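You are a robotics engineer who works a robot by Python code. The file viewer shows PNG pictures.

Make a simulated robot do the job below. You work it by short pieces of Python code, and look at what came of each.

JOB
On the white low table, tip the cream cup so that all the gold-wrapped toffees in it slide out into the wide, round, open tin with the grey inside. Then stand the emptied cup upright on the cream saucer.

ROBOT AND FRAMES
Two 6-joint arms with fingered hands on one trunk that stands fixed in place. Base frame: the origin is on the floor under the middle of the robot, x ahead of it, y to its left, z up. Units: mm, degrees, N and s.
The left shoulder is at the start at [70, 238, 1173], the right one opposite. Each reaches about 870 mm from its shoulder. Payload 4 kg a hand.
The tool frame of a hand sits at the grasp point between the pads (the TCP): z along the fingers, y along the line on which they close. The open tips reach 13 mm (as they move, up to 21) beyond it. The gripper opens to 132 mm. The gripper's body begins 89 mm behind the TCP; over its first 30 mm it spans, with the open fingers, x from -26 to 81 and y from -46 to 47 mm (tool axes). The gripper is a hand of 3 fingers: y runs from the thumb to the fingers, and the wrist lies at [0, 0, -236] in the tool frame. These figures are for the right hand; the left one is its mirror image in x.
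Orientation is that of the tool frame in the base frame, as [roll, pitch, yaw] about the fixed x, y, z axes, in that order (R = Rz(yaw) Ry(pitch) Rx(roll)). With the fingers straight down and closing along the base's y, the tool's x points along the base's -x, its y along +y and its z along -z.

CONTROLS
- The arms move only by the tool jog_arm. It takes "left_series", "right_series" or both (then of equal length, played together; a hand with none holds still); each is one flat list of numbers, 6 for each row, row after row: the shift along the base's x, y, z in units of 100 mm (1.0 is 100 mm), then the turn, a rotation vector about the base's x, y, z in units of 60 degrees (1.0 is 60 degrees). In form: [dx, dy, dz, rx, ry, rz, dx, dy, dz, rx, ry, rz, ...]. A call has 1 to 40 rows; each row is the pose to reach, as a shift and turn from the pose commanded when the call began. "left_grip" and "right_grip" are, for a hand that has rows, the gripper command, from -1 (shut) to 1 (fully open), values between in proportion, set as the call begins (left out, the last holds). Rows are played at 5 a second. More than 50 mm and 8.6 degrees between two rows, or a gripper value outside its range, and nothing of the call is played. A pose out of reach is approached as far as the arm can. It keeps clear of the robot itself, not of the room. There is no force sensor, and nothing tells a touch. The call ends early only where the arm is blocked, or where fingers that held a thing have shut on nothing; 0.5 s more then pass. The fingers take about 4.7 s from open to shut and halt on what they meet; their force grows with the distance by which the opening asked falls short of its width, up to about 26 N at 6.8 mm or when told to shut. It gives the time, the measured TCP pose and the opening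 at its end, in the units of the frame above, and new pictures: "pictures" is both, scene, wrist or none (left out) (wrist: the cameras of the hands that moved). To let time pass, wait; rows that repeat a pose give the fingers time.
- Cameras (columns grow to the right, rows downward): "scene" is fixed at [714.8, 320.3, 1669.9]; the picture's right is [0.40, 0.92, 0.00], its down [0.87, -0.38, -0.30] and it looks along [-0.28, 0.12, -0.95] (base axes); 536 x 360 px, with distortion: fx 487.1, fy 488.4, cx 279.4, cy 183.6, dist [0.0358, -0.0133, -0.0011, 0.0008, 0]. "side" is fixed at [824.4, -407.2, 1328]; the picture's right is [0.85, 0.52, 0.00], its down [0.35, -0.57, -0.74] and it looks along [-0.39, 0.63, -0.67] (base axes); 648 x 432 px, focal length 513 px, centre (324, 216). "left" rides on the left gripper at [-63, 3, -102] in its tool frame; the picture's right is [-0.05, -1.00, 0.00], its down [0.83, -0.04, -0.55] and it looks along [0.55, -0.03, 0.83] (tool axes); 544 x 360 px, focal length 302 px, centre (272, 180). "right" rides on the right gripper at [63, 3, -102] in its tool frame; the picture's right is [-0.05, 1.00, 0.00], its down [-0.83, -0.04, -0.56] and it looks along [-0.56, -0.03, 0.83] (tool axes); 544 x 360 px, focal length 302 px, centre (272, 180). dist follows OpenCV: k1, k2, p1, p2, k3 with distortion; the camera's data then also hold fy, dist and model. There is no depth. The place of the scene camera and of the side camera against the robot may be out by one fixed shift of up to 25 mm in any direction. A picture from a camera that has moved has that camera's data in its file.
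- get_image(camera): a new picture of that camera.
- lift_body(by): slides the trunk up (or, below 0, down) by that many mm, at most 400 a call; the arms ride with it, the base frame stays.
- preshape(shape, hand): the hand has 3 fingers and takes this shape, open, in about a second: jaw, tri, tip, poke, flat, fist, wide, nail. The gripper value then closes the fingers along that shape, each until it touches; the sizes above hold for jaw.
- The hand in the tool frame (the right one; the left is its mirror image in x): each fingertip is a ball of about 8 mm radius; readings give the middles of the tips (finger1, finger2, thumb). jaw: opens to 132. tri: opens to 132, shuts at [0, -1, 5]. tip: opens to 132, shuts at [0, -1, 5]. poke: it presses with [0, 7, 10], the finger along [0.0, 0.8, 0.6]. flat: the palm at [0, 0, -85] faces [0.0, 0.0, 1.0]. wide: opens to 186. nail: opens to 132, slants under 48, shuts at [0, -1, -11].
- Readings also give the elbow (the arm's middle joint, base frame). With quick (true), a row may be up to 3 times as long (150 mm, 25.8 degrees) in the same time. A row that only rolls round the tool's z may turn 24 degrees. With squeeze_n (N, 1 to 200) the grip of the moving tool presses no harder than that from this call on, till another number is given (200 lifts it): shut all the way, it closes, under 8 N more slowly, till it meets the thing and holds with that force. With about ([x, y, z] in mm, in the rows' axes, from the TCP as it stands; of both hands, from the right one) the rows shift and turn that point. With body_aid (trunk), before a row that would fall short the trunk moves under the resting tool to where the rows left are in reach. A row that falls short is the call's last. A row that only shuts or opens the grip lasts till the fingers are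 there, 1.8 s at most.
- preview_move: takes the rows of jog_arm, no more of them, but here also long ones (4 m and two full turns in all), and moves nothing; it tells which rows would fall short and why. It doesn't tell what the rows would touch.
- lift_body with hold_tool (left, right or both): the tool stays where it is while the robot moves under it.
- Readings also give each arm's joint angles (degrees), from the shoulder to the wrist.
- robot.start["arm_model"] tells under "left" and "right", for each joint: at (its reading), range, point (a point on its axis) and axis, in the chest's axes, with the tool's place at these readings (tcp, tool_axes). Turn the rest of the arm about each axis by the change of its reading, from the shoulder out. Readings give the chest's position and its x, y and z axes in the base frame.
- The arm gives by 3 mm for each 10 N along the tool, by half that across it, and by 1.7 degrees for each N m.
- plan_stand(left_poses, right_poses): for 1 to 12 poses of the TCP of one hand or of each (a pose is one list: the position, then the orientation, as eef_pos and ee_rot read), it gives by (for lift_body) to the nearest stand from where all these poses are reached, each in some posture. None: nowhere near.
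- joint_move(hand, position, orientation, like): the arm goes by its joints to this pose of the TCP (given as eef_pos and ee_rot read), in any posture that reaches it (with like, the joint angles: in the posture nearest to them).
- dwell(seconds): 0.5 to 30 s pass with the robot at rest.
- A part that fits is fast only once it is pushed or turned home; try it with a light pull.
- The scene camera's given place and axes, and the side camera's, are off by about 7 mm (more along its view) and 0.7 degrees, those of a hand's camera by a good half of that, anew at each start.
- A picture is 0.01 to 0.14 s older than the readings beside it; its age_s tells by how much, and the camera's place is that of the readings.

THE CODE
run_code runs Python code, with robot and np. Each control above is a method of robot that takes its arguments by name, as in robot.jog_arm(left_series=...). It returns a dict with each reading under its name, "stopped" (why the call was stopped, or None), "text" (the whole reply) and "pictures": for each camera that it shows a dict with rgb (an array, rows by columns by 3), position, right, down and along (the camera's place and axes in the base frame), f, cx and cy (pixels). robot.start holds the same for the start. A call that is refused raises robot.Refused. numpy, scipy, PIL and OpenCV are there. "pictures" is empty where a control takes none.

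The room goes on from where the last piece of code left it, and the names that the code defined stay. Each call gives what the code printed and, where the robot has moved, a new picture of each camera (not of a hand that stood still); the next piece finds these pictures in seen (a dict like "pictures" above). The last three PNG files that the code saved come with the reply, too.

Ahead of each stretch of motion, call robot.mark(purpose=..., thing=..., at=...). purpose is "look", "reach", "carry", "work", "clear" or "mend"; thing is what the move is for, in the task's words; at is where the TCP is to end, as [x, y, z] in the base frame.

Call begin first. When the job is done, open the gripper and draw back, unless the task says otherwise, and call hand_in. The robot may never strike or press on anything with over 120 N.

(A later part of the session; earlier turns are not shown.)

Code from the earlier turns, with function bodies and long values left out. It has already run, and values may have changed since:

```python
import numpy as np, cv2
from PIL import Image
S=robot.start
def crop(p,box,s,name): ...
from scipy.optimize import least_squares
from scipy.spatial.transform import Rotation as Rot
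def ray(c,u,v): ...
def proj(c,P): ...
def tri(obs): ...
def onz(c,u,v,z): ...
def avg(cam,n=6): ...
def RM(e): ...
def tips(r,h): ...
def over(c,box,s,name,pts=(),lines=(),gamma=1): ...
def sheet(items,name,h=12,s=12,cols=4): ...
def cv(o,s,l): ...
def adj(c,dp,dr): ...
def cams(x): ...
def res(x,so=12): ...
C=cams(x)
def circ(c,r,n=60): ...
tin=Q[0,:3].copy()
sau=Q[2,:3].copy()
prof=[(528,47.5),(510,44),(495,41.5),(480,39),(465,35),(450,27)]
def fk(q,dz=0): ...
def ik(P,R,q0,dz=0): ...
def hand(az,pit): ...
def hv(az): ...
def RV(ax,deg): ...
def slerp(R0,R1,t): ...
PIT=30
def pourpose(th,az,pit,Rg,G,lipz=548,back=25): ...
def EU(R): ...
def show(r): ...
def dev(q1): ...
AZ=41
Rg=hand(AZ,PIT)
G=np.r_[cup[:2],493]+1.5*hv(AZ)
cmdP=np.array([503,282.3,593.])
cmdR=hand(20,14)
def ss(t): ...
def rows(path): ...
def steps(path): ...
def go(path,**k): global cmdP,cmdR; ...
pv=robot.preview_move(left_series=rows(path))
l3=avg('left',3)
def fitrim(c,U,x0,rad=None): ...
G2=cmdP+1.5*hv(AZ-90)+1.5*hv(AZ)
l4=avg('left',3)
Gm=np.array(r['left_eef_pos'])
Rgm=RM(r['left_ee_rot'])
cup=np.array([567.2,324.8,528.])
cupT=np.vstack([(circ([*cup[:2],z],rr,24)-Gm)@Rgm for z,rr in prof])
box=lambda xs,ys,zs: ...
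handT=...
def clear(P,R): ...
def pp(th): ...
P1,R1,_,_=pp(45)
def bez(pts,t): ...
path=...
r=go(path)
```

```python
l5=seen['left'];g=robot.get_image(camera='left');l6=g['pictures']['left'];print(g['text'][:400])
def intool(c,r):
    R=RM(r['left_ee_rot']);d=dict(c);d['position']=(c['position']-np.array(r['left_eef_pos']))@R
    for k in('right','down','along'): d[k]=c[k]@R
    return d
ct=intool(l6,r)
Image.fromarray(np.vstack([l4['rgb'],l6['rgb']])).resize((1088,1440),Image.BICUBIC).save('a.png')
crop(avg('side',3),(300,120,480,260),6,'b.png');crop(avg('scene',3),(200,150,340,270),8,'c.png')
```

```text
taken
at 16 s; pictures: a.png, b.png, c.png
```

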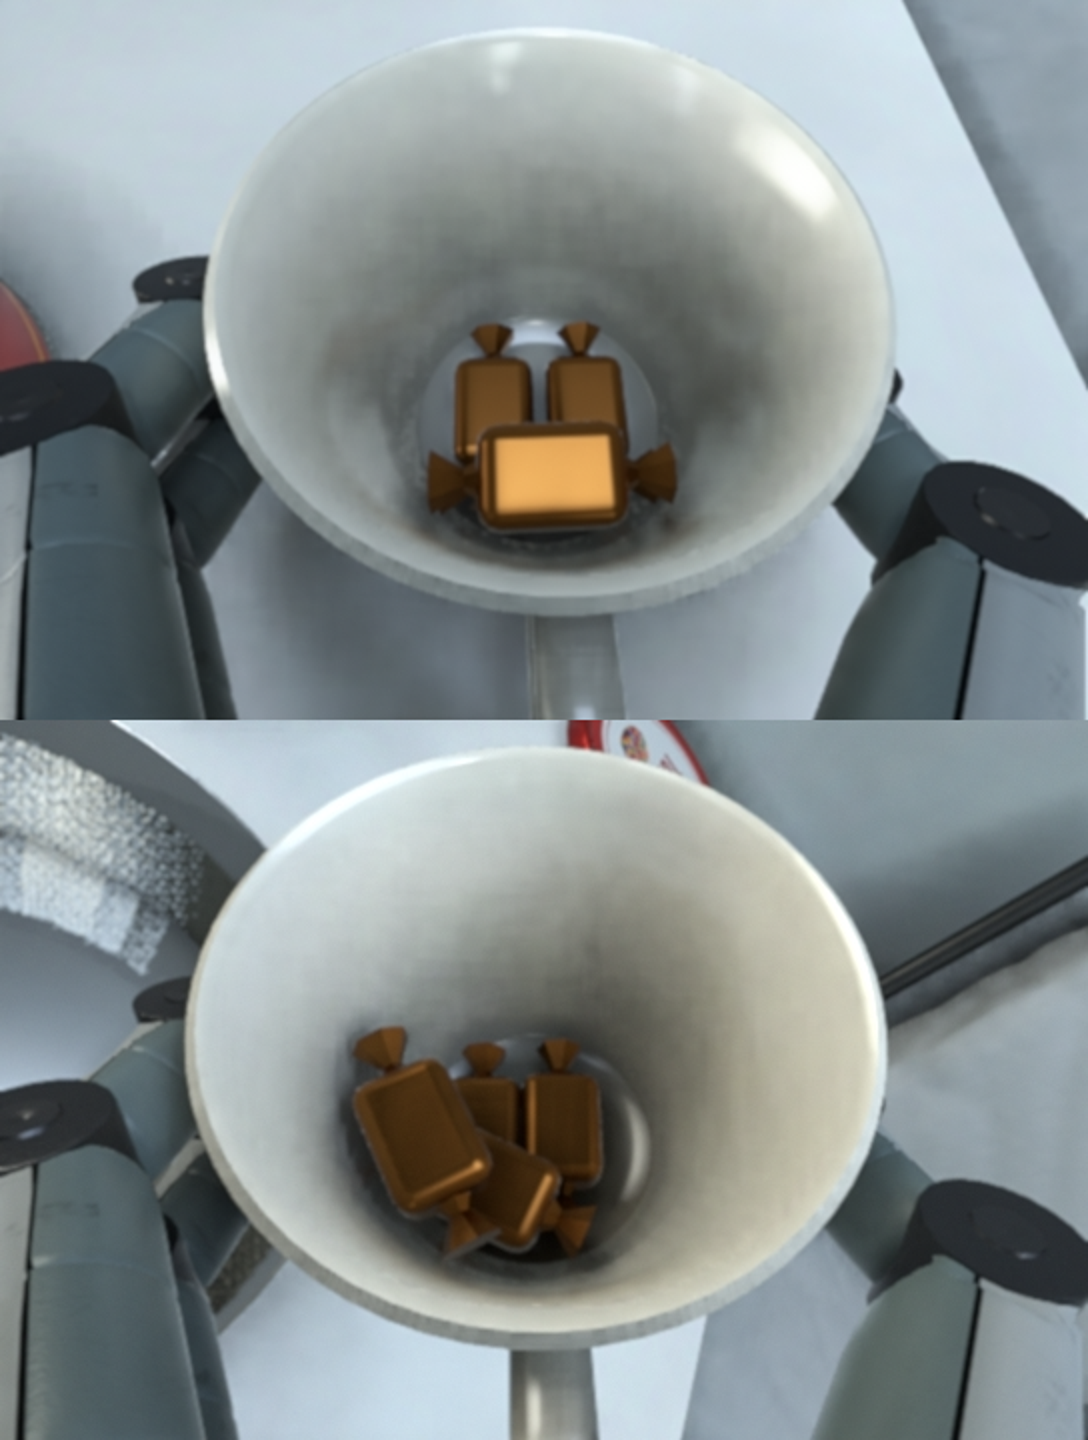

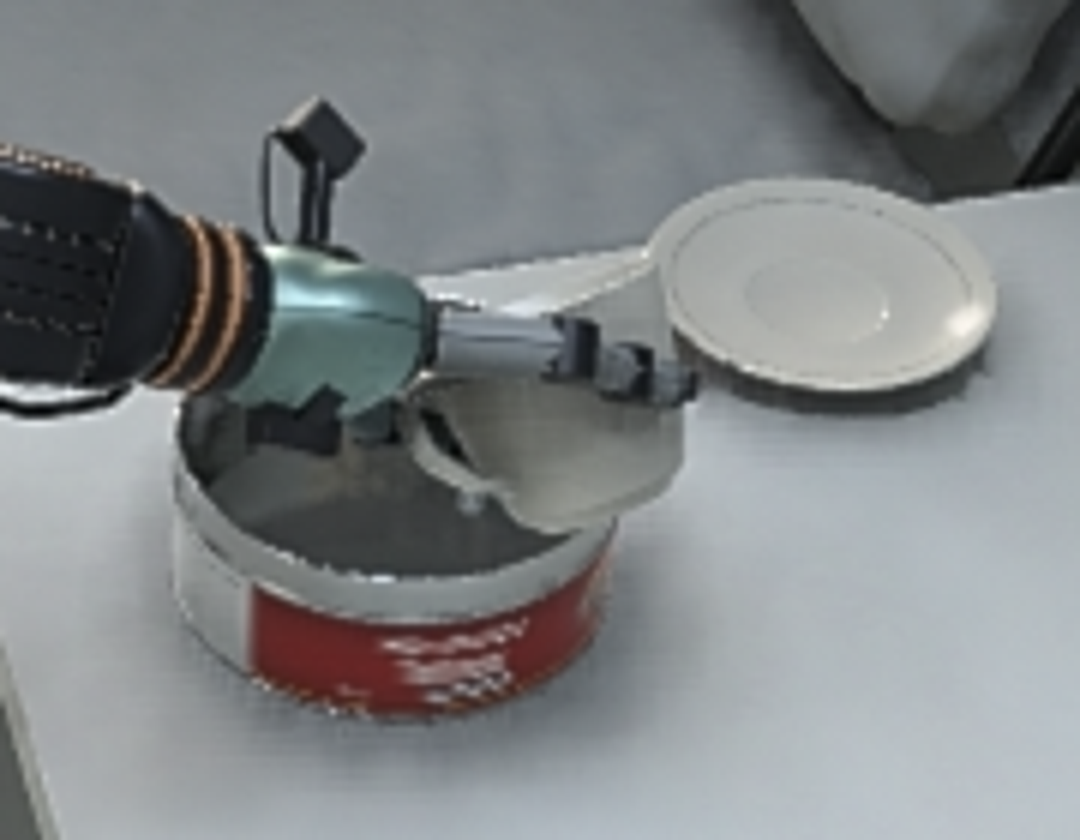

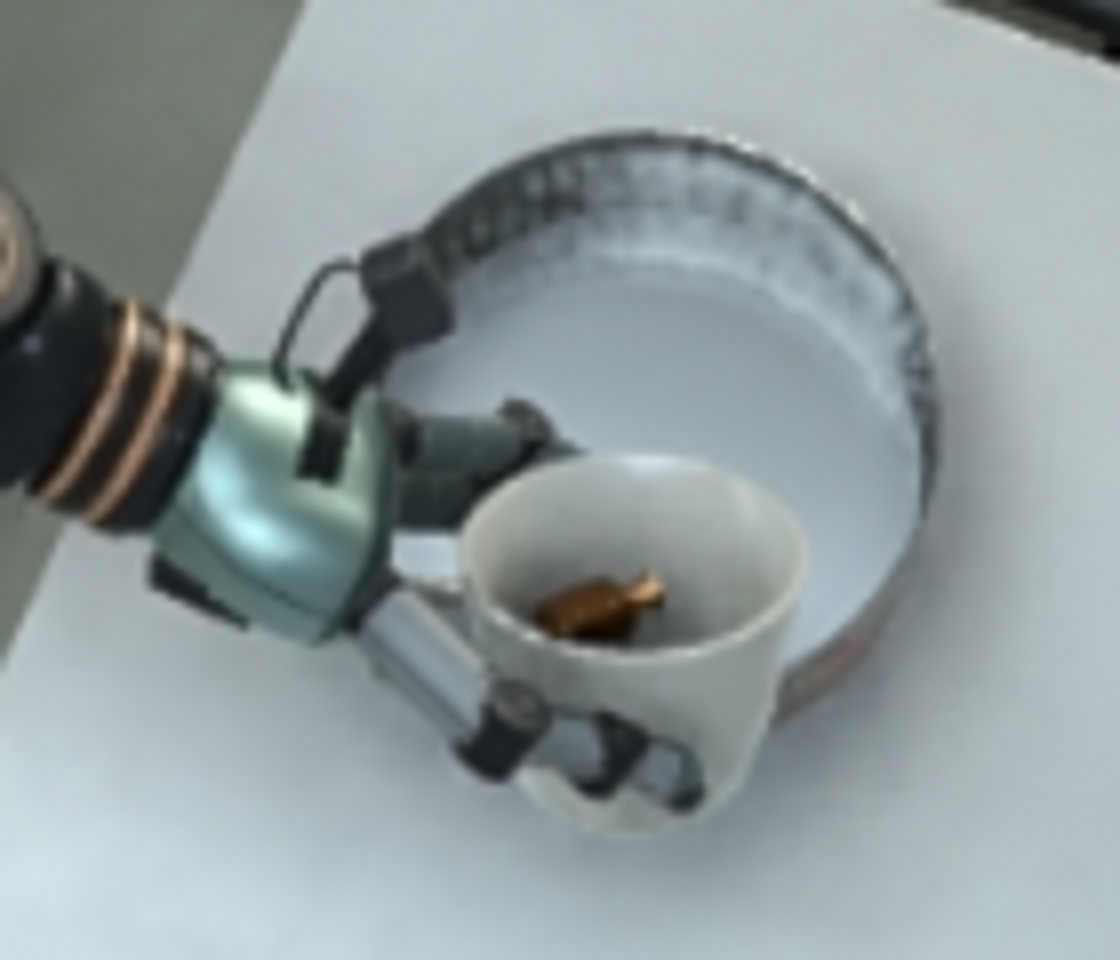

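```python
def pq(th):
    P,R,_,_=pp(th);return P+[0,0,5*ss((th-45)/20)],R
ths=[48,53,59,65,71,77,83,88,93,97,101]+list(np.arange(104,141,2.5))+[141,142]
path=[pq(t) for t in ths]
print(len(path),steps(path),np.min([clear(*p) for p in path],0))
print(robot.preview_move(left_series=rows(path))['text'][:100])
robot.mark(purpose='work',thing='toffees from the cream cup into the tin',at=path[-1][0].round().tolist())
r=go(path)
crop(avg('side',3),(300,120,480,260),6,'b.png');crop(avg('scene',3),(200,150,340,270),8,'c.png')
```

```text
28 (np.float64(5.603190947147568), np.float64(6.305697767019011)) [31.2 16.7]
every row is in reach
left fingertips at the last pose, as now bent (base frame): [[452.0, 438.0, 56
stopped None
t 21.6
left_eef_pos [434.1, 460.2, 598.6]
left_ee_rot [-117.5, -48.7, -16.7]
left_finger_gap 73.4
left_fingertips [[-12.3, 44.3, 4.6], [12.1, 43.0, 4.9], [0.4, -47.3, 3.8]]
left_joint angles [-21.7, 10.5, 0.0, 108.6, 118.8, 56.0, 134.0]
chest position [2.1, 0.3, 1023.2]
err [ 0.3  0.1 -0.6] [-0.1 -0.  -0. ]
at 22 s; pictures: scene, left, side, b.png, c.png
```

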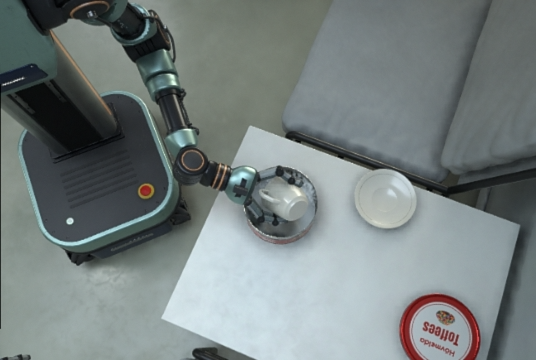

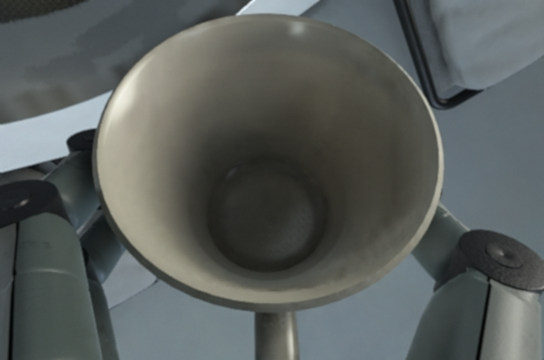

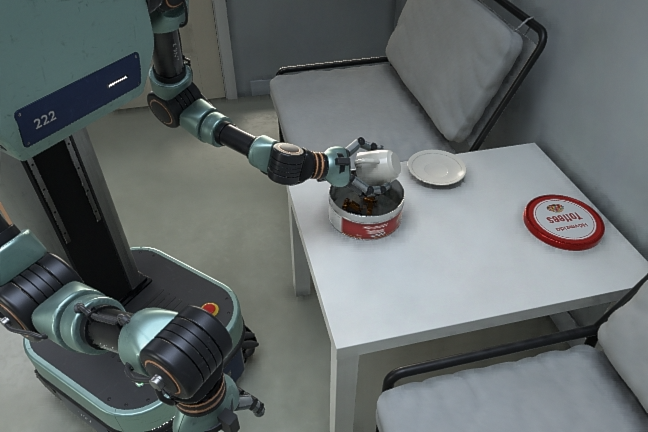

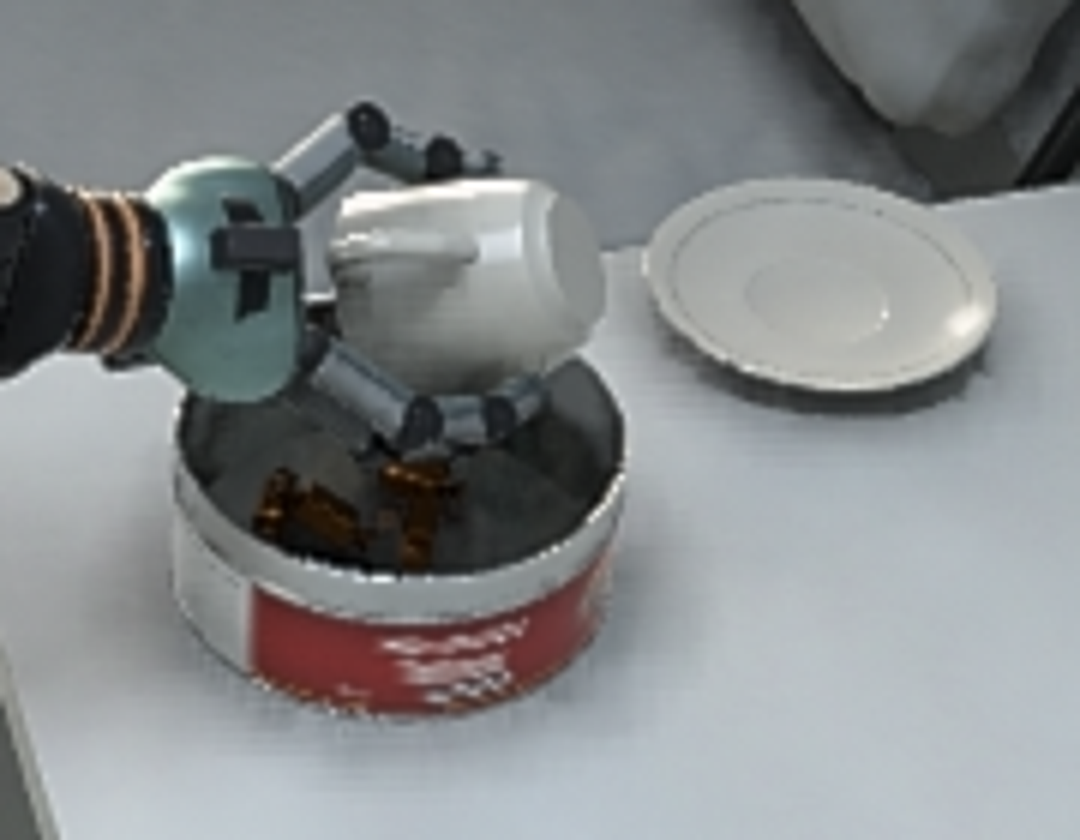

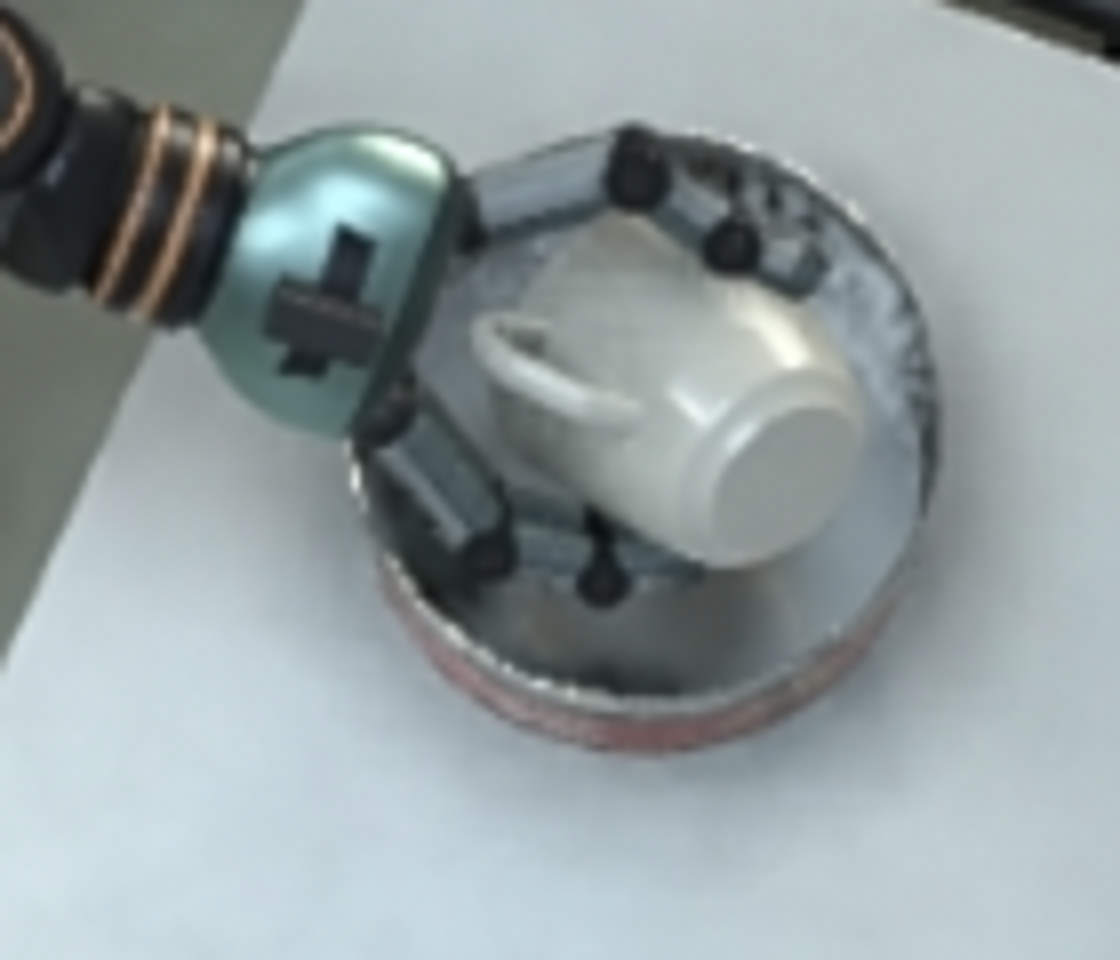

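```python
handT=np.vstack([handT,box([50],[-8,8],[-90,-125])])
AZS=60;Rs=hand(AZS,PIT);Ph=np.r_[sau[:2],532]+4*hv(AZS)
P0=cmdP.copy();path=[];q=np.array(r['left_joint angles'])
for t in np.linspace(0,1,28)[1:]:
    u=np.clip(t/.85,0,1);u=.65*u+.35*ss(u)
    R=hand(52+(AZS-52)*u,17.7+(PIT-17.7)*u)@RV([0,0,1],-142*(1-u))
    P=bez([P0,P0+[5,20,55],np.r_[Ph[:2],650],Ph],.3*t+.7*ss(t));path.append((P,R))
    q,e=ik(P,R,q,-150);print(P,clear(P,R),q)
print(steps(path));pv=robot.preview_move(left_series=rows(path))['text'];print(pv[:200])
assert pv.startswith('every row') and np.min([clear(*p) for p in path])>18
robot.mark(purpose='carry',thing='emptied cream cup onto the cream saucer',at=[round(Ph[0]),round(Ph[1]),498])
r=go(path)
sd7=avg('side',4);sc7=avg('scene',4);l7=avg('left',4)
def fixed(n,im): c=dict(C[n]);c['rgb']=im['rgb'];return c
Pn=np.array(r['left_eef_pos']);Rn=RM(r['left_ee_rot']);cc=Pn+Rn@Rgm.T@(cup-Gm);print(cc)
ls=[circ(cc,46.3),circ(sau,80.3),circ(cc-[0,0,78],26)]
over(fixed('sd',sd7),(320,90,490,250),7,'b.png',lines=ls);over(fixed('sc',sc7),(230,140,440,260),6,'c.png',lines=ls)
```

```text
[434.  461.1 601.5] [59.9 33.8] [-21.5  10.9   0.  108.8 120.   56.6 129. ]
[434.4 462.8 604.5] [61.5 41.3] [-21.4  11.4   0.  109.5 121.3  57.5 123.3]
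[435.1 465.6 608.1] [62.5 50.3] [-21.2  12.2   0.  110.2 123.   58.5 117.1]
[436.1 469.7 612.1] [63.3 54.4] [-20.9  13.4   0.  110.9 125.   59.7 110.5]
[437.4 475.5 616.2] [63.2 55.5] [-20.5  15.    0.  111.5 127.3  61.1 103.8]
[439.2 483.1 620.3] [64.2 56.7] [-20.1  17.1   0.  111.9 129.9  62.6  97. ]
[441.4 492.7 624.2] [64.1 57.1] [-19.6  19.7   0.  112.1 132.9  64.1  90.3]
[444.  504.3 627.6] [65.7 55. ] [-19.1  22.6   0.  112.  136.1  65.5  83.7]
[447.1 517.7 630.4] [66.1 52.2] [-18.5  25.9   0.  111.4 139.5  66.7  77.4]
[450.6 532.9 632.3] [66.4 49.8] [-17.9  29.4   0.  110.5 143.   67.5  71.3]
[454.4 549.4 633.3] [67.  49.3] [-17.2  32.9   0.  109.  146.5  67.7  65.3]
[458.4 566.9 633.1] [69.7 50.1] [-16.5  36.1   0.  107.1 149.8  67.4  59.2]
[462.5 585.1 631.7] [74.5 50.5] [-15.6  38.9   0.  104.7 152.8  66.4  53.1]
[466.6 603.3 629. ] [81.1 59.6] [-14.6  41.2   0.  101.8 155.4  65.   46.7]
[470.7 621.1 625. ] [88.6 69.7] [-13.4  42.8   0.   98.6 157.6  63.1  40. ]
[474.5 638.1 619.8] [96.8 82.7] [-11.9  43.7   0.   95.1 159.2  60.9  33.2]
[478.1 653.8 613.3] [105.4  89.4] [-10.3  44.1   0.   91.4 160.4  58.5  26.2]
[481.3 667.8 605.8] [113.6  86.4] [ -8.6  44.1   0.   87.6 161.2  56.1  19.3]
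[484.  680.  597.4] [121.   85.6] [ -6.7  43.6   0.   83.8 161.5  53.7  12.6]
[486.3 690.1 588.4] [127.7  84.5] [ -4.8  43.    0.   80.1 161.5  51.4   6.2]
[488.1 698.1 578.9] [133.6  80.8] [ -3.1  42.1   0.   76.5 161.1  49.3   0.5]
[489.5 704.2 569.3] [136.8  76.2] [ -1.4  41.2   0.   73.2 160.6  47.3  -4.6]
[490.4 708.4 559.9] [139.2  72.4] [  0.1  40.3   0.   70.2 159.8  45.6  -8.8]
[491.  711.1 551.2] [140.4  68.3] [  1.2  39.3   0.   67.5 158.3  43.8  -8.4]
[491.4 712.5 543.4] [140.6  64.7] [  2.2  38.5   0.   65.2 156.9  42.3  -7.8]
[491.5 713.1 536.9] [140.2  61.9] [  3.   37.8   0.   63.4 155.6  41.1  -7.2]
[491.6 713.3 532. ] [139.4  59.8] [  3.5  37.2   0.   62.1 154.6  40.3  -6.7]
(np.float64(18.873543356610543), np.float64(7.140034229907574))
every row is in reach
left fingertips at the last pose, as now bent (base frame): [[458.0, 746.0, 539.0], [453.0, 734.0, 518.0], [534.0, 694.0, 529.0]]
stopped None
t 27.4
left_eef_pos [491.9, 712.6, 530.2]
left_ee_rot [-179.9, 60.0, -119.7]
left_finger_gap 73.4
left_fingertips [[-12.3, 44.3, 4.6], [12.1, 43.0, 4.9], [0.4, -47.3, 3.8]]
left_joint angles [3.2, 37.5, 0.0, 63.1, 154.9, 41.0, -6.6]
chest position [1.7, 2.4, 1022.4]
err [ 0.3 -0.7 -1.8] [-0.  -0.   0.2]
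[490.4 709.5 566.1]
at 27 s; pictures: scene, left, side, b.png, c.png
```

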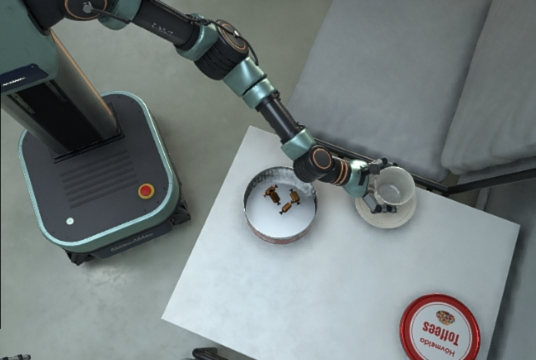

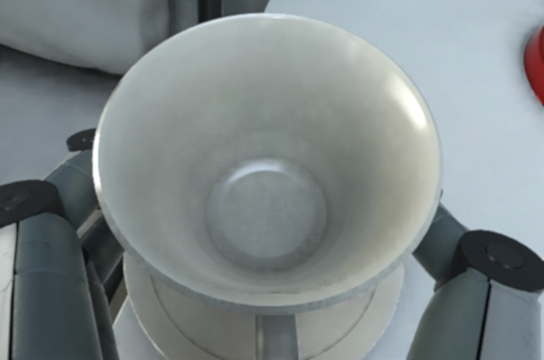

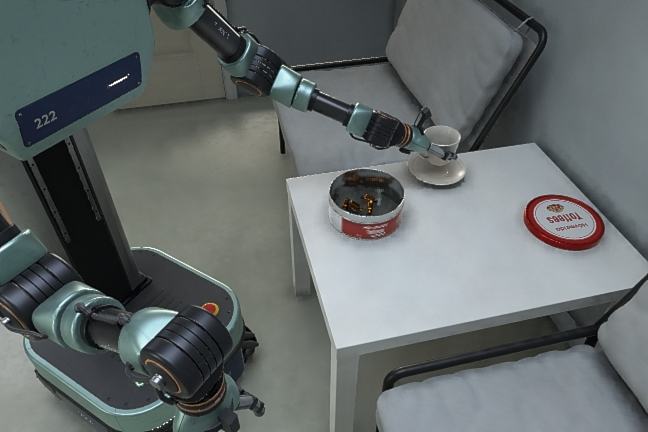

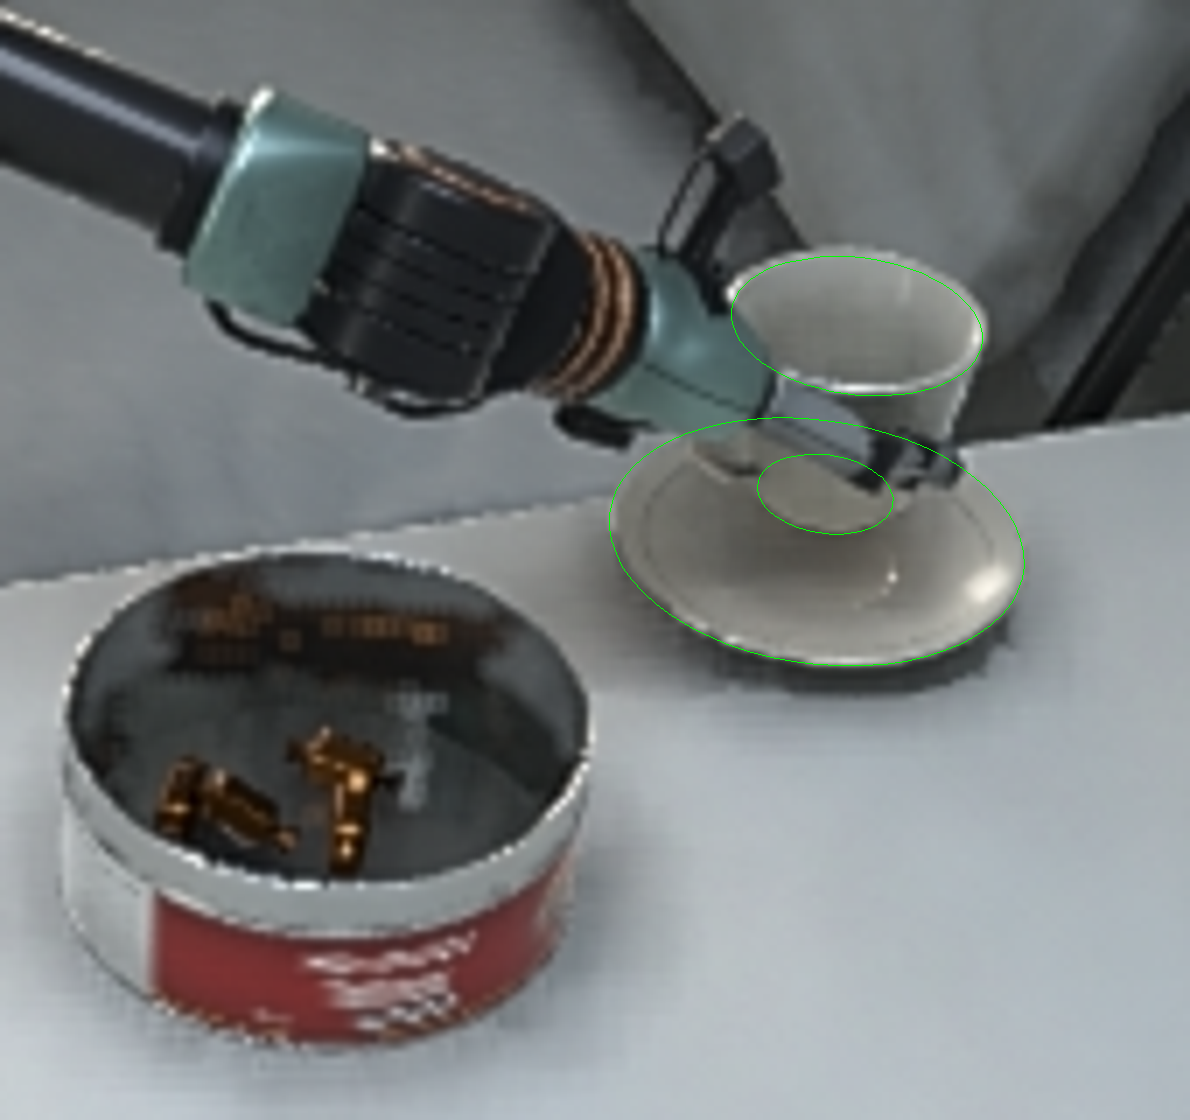

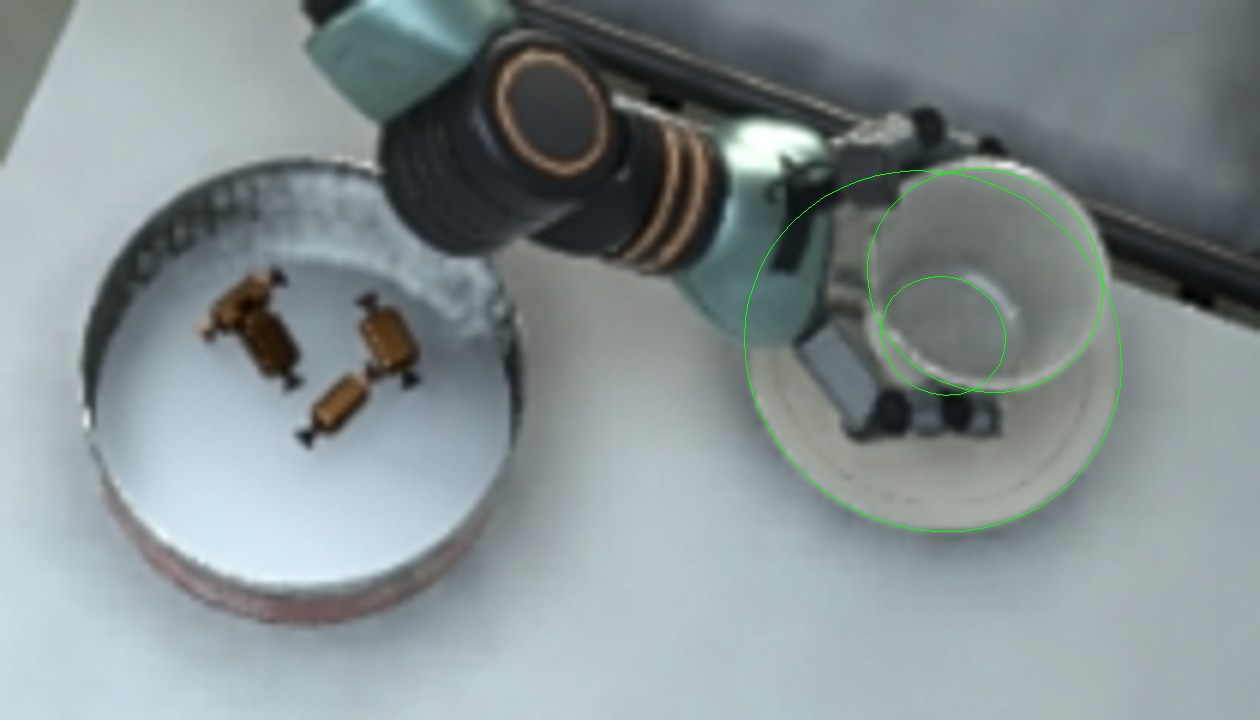

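```python
def fitpose(c,U,x0,rad):
    def f(q):
        n=np.array([q[3],q[4],1.]);o=[]
        for u,v in U:
            d=ray(c,u,v);p=c['position']+d*((q[:3]-c['position'])@n)/(d@n);o.append(np.linalg.norm(p-q[:3])-rad)
        return o
    s=least_squares(f,np.r_[x0,0,0]);return s.x[:3],np.degrees(s.x[3:]),s.cost
U4=np.array([(203,315),(896,330),(540,28),(560,616),(262,483),(833,503),(208,258)])/2
U6=(np.array([(187,1040),(886,1060),(530,745),(550,1349),(262,852),(240,1197),(830,1215),(710,785),(705,1315)])-[0,720])/2
print('on table',fitpose(l4,U4,cup,48),Gm);print('now',fitpose(l7,U6,cc,48),Pn)
print('saucer by hand cam',fitrim(l7,[(123,275),(135,320),(165,357),(404,275),(395,315),(368,357)],sau,80.3))
Uw={'sd':cv((300,130),6,[(745,235),(888,245),(815,197),(825,283)]),'sc':cv((200,140),5,[(862,295),(985,305),(920,240),(925,360)])}
s=least_squares(lambda q:[np.linalg.norm(onz(C[n],u,v,q[0])[:2]-sau[:2])-q[1] for n,U in Uw.items() for u,v in U],[457,32]);print('well z,r',s.x,s.cost)
over(l7,(0,0,544,360),2,'a.png',lines=[circ(cc,48),circ(sau,80.3),circ(cc-[0,0,72],28)])
over(l4,(0,0,544,360),2,'b.png',lines=[circ(cup,48),circ(cup-[0,0,72],28)])
```

```text
on table (array([565.1, 322.9, 526.5]), array([-0.2, -0.1]), np.float64(0.05181851871394592)) [569.5 327.3 492.1]
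now (array([486.5, 708.9, 566.7]), array([-1.1, -1.3]), np.float64(0.16876526839913056)) [491.9 712.6 530.2]
saucer by hand cam [487.8 707.9 466.8]
well z,r [455.5  32.3] 5.3336930881950115
at 27 s; pictures: a.png, b.png
```

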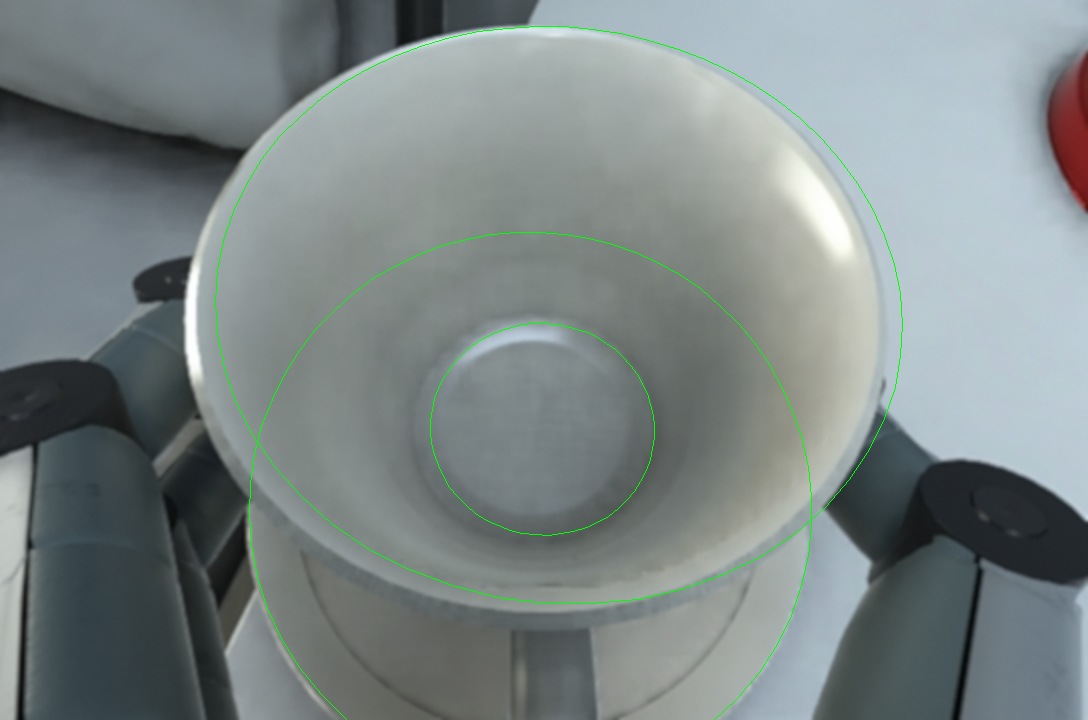

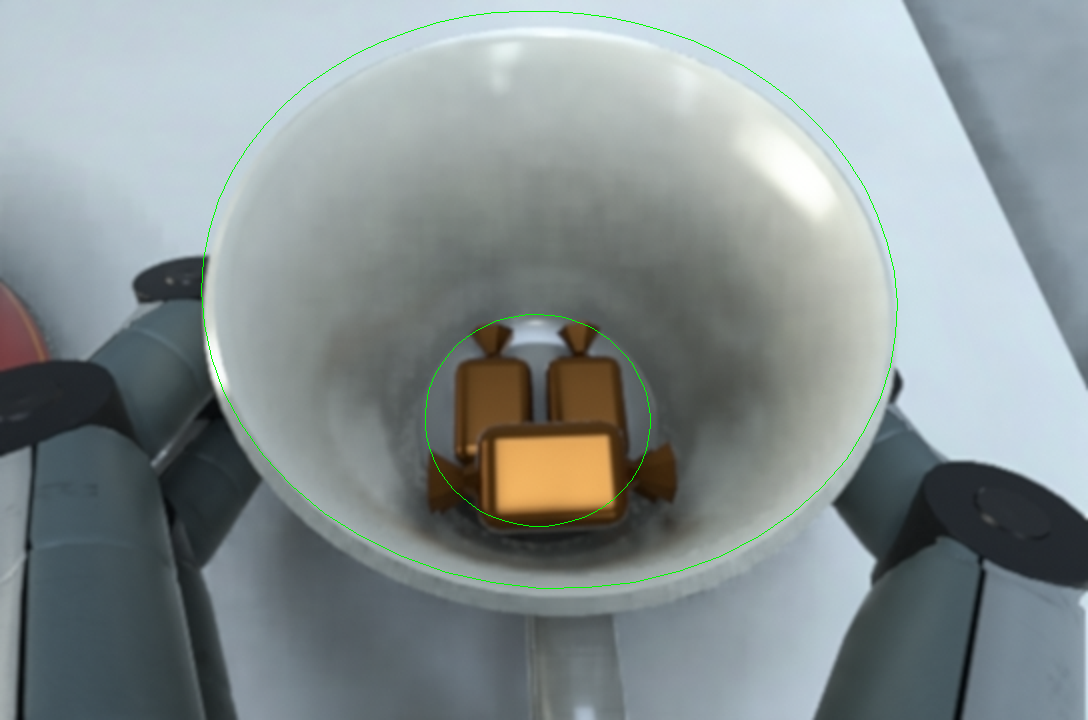

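```python
P0=cmdP.copy();R0=cmdR.copy();Pd=P0+[.5,-1.3,-36.2];Rd=hand(AZS,PIT+1.3)
path=[(P0+(Pd-P0)*u,slerp(R0,Rd,min(1,1.5*u))) for u in(.08,.25,.46,.65,.79,.88,.94,.975,1)]
r=go(path)
l8=avg('left',4);sd8=avg('side',4)
crop(sd8,(370,110,490,210),9,'b.png');crop(l8,(0,0,544,360),2,'a.png')
def shift(a,b,box):
    g=lambda c:cv2.cvtColor(c['rgb'],cv2.COLOR_RGB2GRAY)[box[1]:box[3],box[0]:box[2]].astype(np.float32)
    return cv2.phaseCorrelate(g(a),g(b),cv2.createHanningWindow((box[2]-box[0],box[3]-box[1]),cv2.CV_32F))
print(shift(l7,l8,(235,280,320,340)),shift(l7,l8,(200,140,335,280)))
```

```text
stopped None
t 29.3
left_eef_pos [491.6, 713.9, 497.4]
left_ee_rot [179.9, 58.7, -120.1]
left_finger_gap 73.3
left_fingertips [[-12.3, 44.3, 4.6], [12.1, 43.0, 4.9], [0.7, -48.9, 4.5]]
left_joint angles [7.6, 34.3, 0.0, 53.1, 149.6, 35.3, -4.2]
chest position [1.7, 0.5, 1023.1]
err [-0.5  1.9  1.6] [ 0.  0. -0.]
((0.8330325873276365, -0.5831328397531337), 0.4047922307473642) ((0.4155897117677938, -0.2158545707045647), 1.051531019034209)
at 29 s; pictures: scene, left, side, b.png, a.png
```

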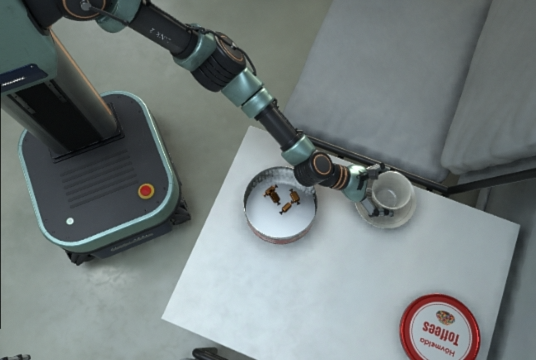

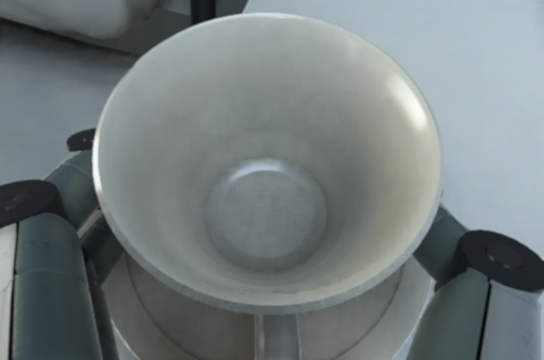

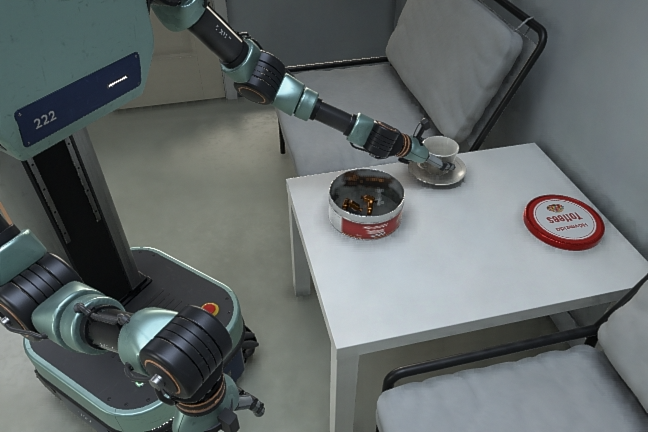

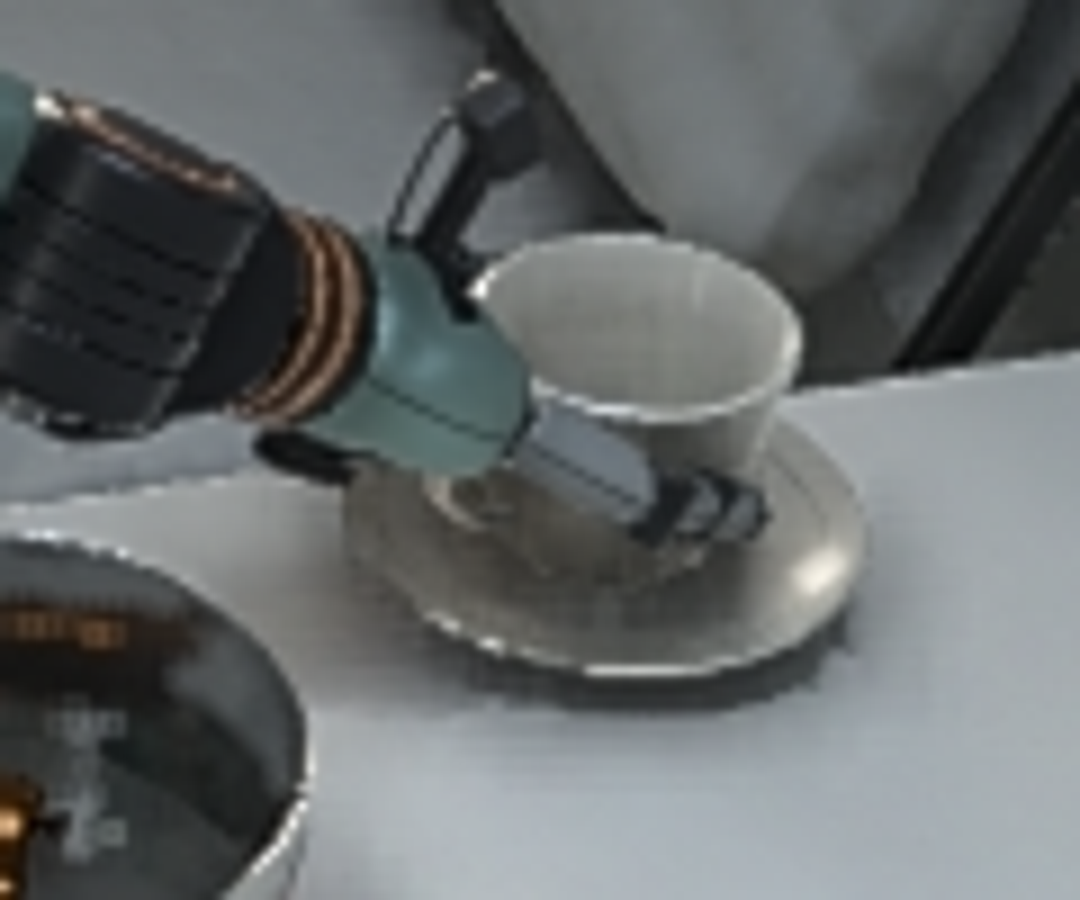

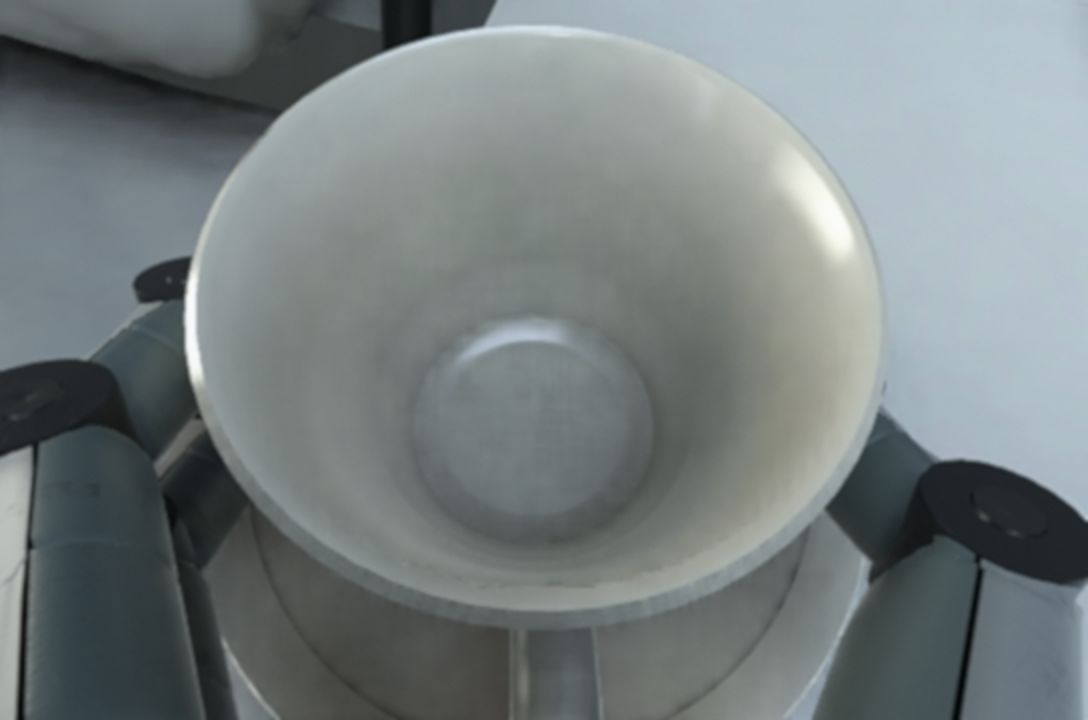

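```python
P0=cmdP.copy();R0=cmdR.copy();Pe=P0-105*hv(AZS)+[0,0,135];Re=hand(AZS+4,22)
path=[(P0+(Pe-P0)*ss(t),slerp(R0,Re,ss((t-.2)/.8))) for t in np.linspace(0,1,12)[1:]]
q=np.array(r['left_joint angles'])
for P,R in path: q,e=ik(P,R,q,-150);print(q,clear(P,R))
pv=robot.preview_move(left_series=rows(path))['text'];print(pv[:100]);assert pv.startswith('every')
robot.mark(purpose='clear',thing='cream cup',at=Pe.round().tolist())
r=go([(P0,R0)],left_grip=1)
if r['left_finger_gap']>112: r=go(path)
sd9=avg('side',4);sc9=avg('scene',4)
ls=[circ(tin,90.4),circ(sau,80.3),circ([*sau[:2],534],46.3)]
over(fixed('sd',sd9),(320,90,490,250),7,'b.png',lines=ls);over(fixed('sc',sc9),(230,140,440,260),6,'c.png',lines=ls)
```

```text
[  7.1  34.1   0.   53.7 149.8  35.5  -4.4] [131.5  42.3]
[  4.5  35.    0.   58.6 152.2  38.3  -5.5] [125.9  45.1]
[  1.1  36.1   0.   65.  154.4  42.2  -6.1] [118.6  39. ]
[ -2.5  37.2   0.   71.9 155.4  46.7  -5.5] [108.9  38.3]
[ -5.9  38.3   0.   78.6 155.3  51.4  -4.3] [98.6 46.2]
[ -8.9  39.2   0.   84.8 154.7  56.1  -2.9] [90.  50.4]
[-11.4  39.8   0.   90.2 153.6  60.5  -1.8] [83.5 59.9]
[-13.3  40.2   0.   94.7 152.3  64.3  -1. ] [81.6 71.9]
[-14.6  40.4   0.   98.1 151.2  67.3  -0.6] [81.2 82.4]
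[-15.4  40.4   0.  100.3 150.3  69.2  -0.4] [82.  89.6]
[-15.7  40.4   0.  101.1 149.9  69.9  -0.3] [82.7 92.3]
every row is in reach
left fingertips at the last pose, as now bent (base frame): [[403.0, 650.0, 63
stopped None
t 31.0
left_eef_pos [492.6, 714.1, 494.3]
left_ee_rot [-179.8, 58.6, -119.8]
left_finger_gap 132.0
left_fingertips [[-12.1, 73.8, 4.9], [12.5, 74.3, 4.6], [-0.3, -75.7, 5.5]]
left_joint angles [7.8, 34.1, 0.0, 52.6, 149.4, 34.9, -4.0]
chest position [2.0, 1.0, 1023.0]
err [ 0.5  2.1 -1.5] [-0.1 -0.   0. ]
stopped None
t 33.5
left_eef_pos [439.8, 622.3, 631.3]
left_ee_rot [179.3, 67.6, -116.6]
left_finger_gap 132.0
left_fingertips [[-12.1, 73.8, 4.9], [12.5, 74.3, 4.6], [-0.2, -74.4, 3.7]]
left_joint angles [-15.7, 41.0, 0.0, 101.7, 150.7, 70.5, -0.7]
chest position [1.7, 0.9, 1023.0]
err [0.2 1.3 0.5] [-0.2  0.4  0. ]
at 34 s; pictures: scene, left, side, b.png, c.png
```

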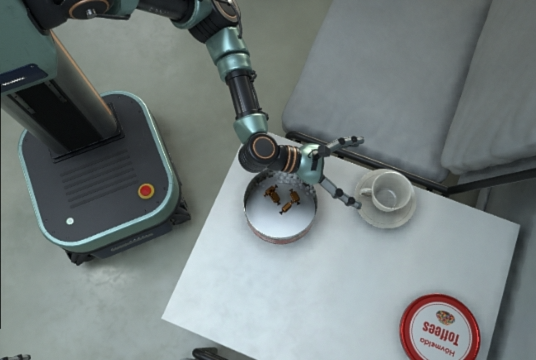

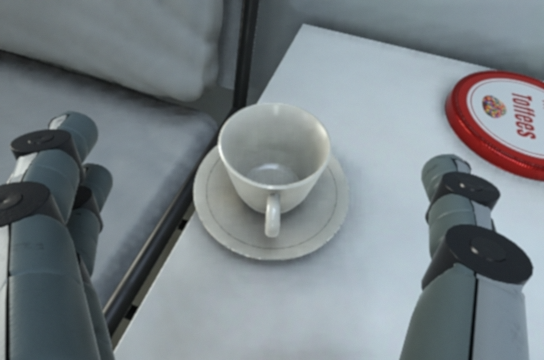

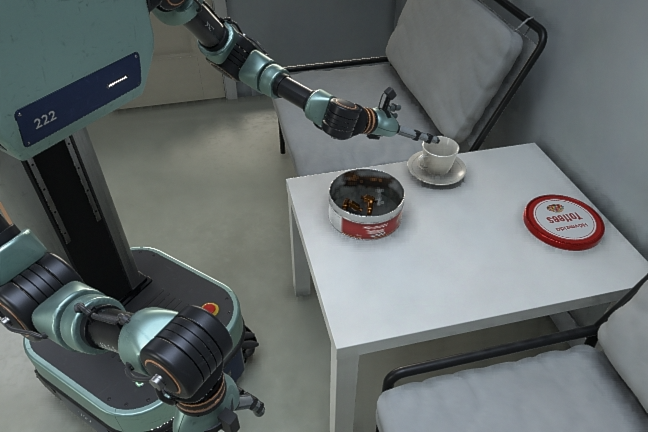

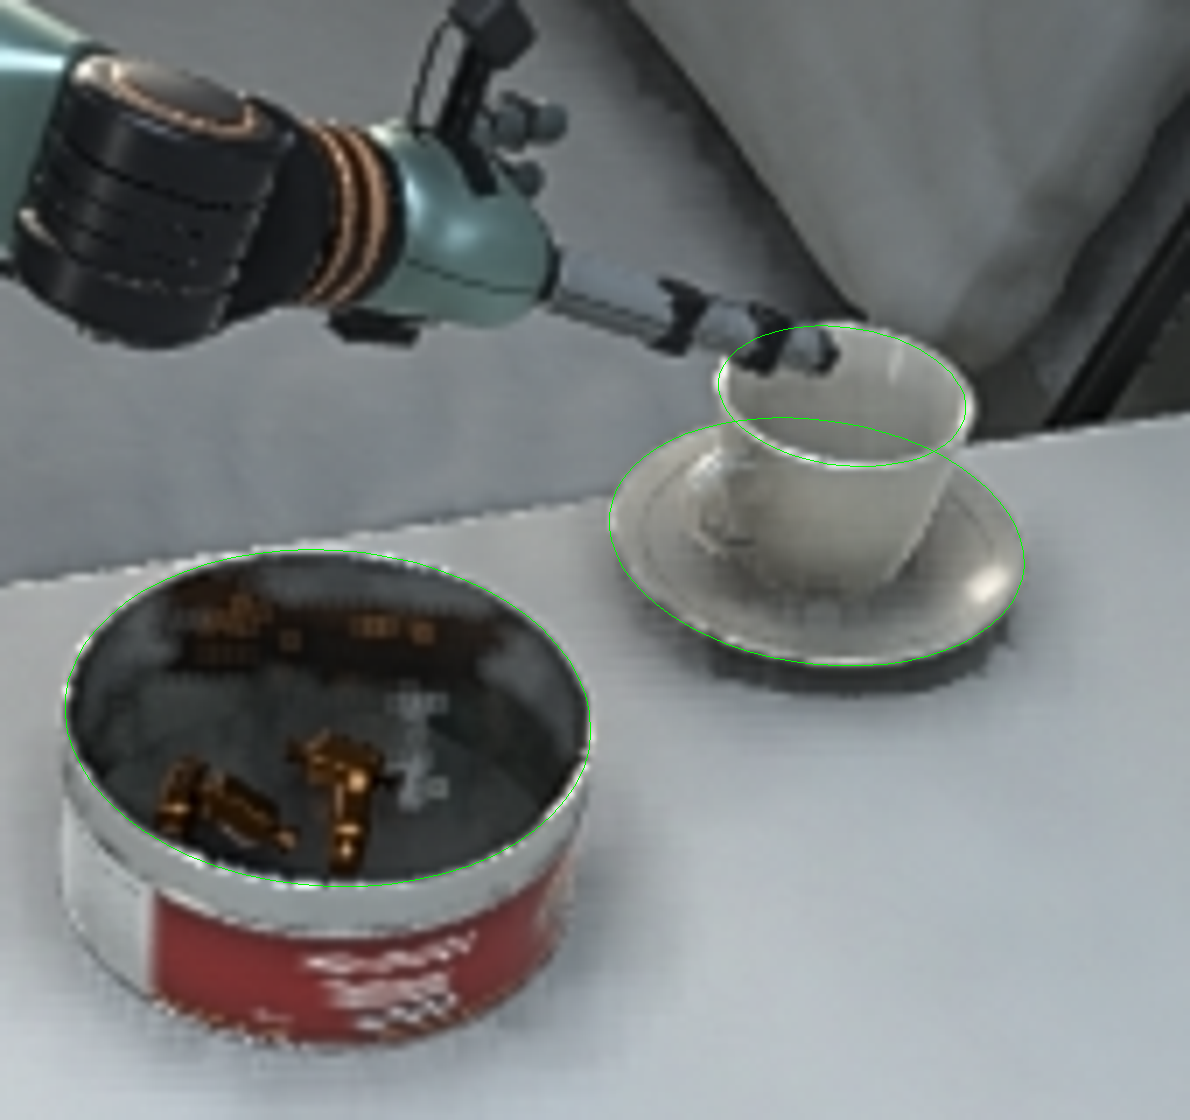

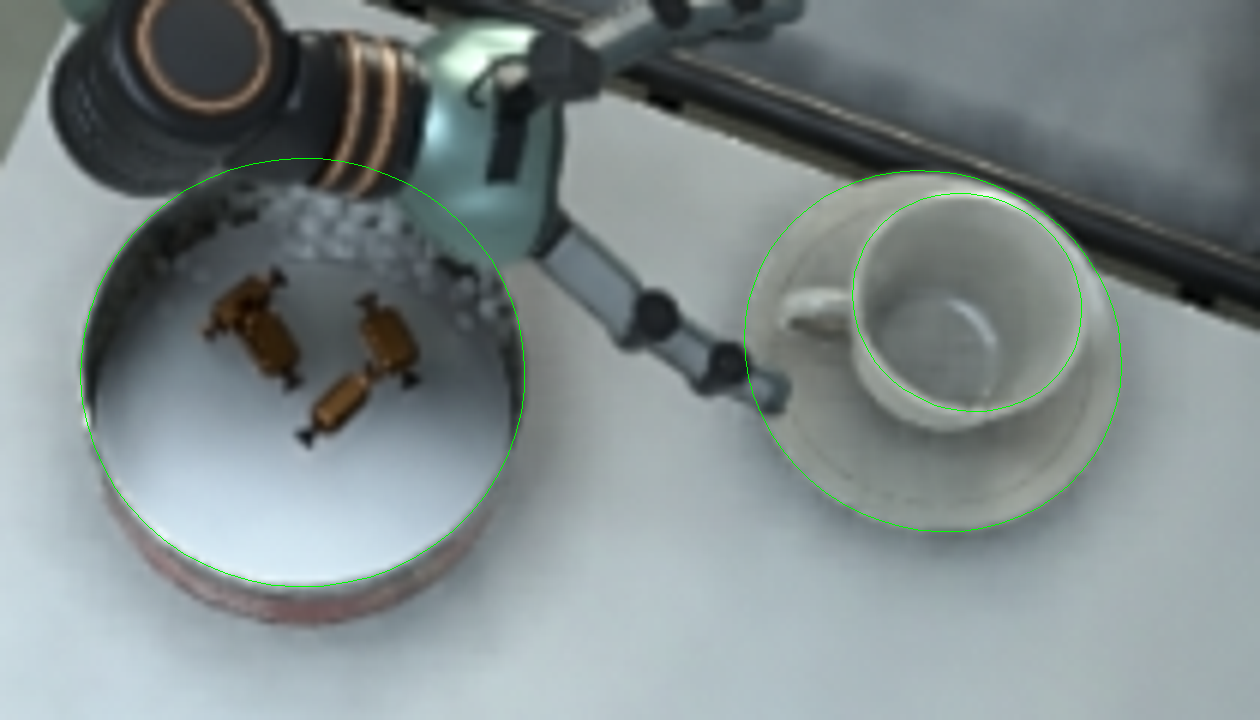

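Request:
hand_in()

```text
Handed in.
```

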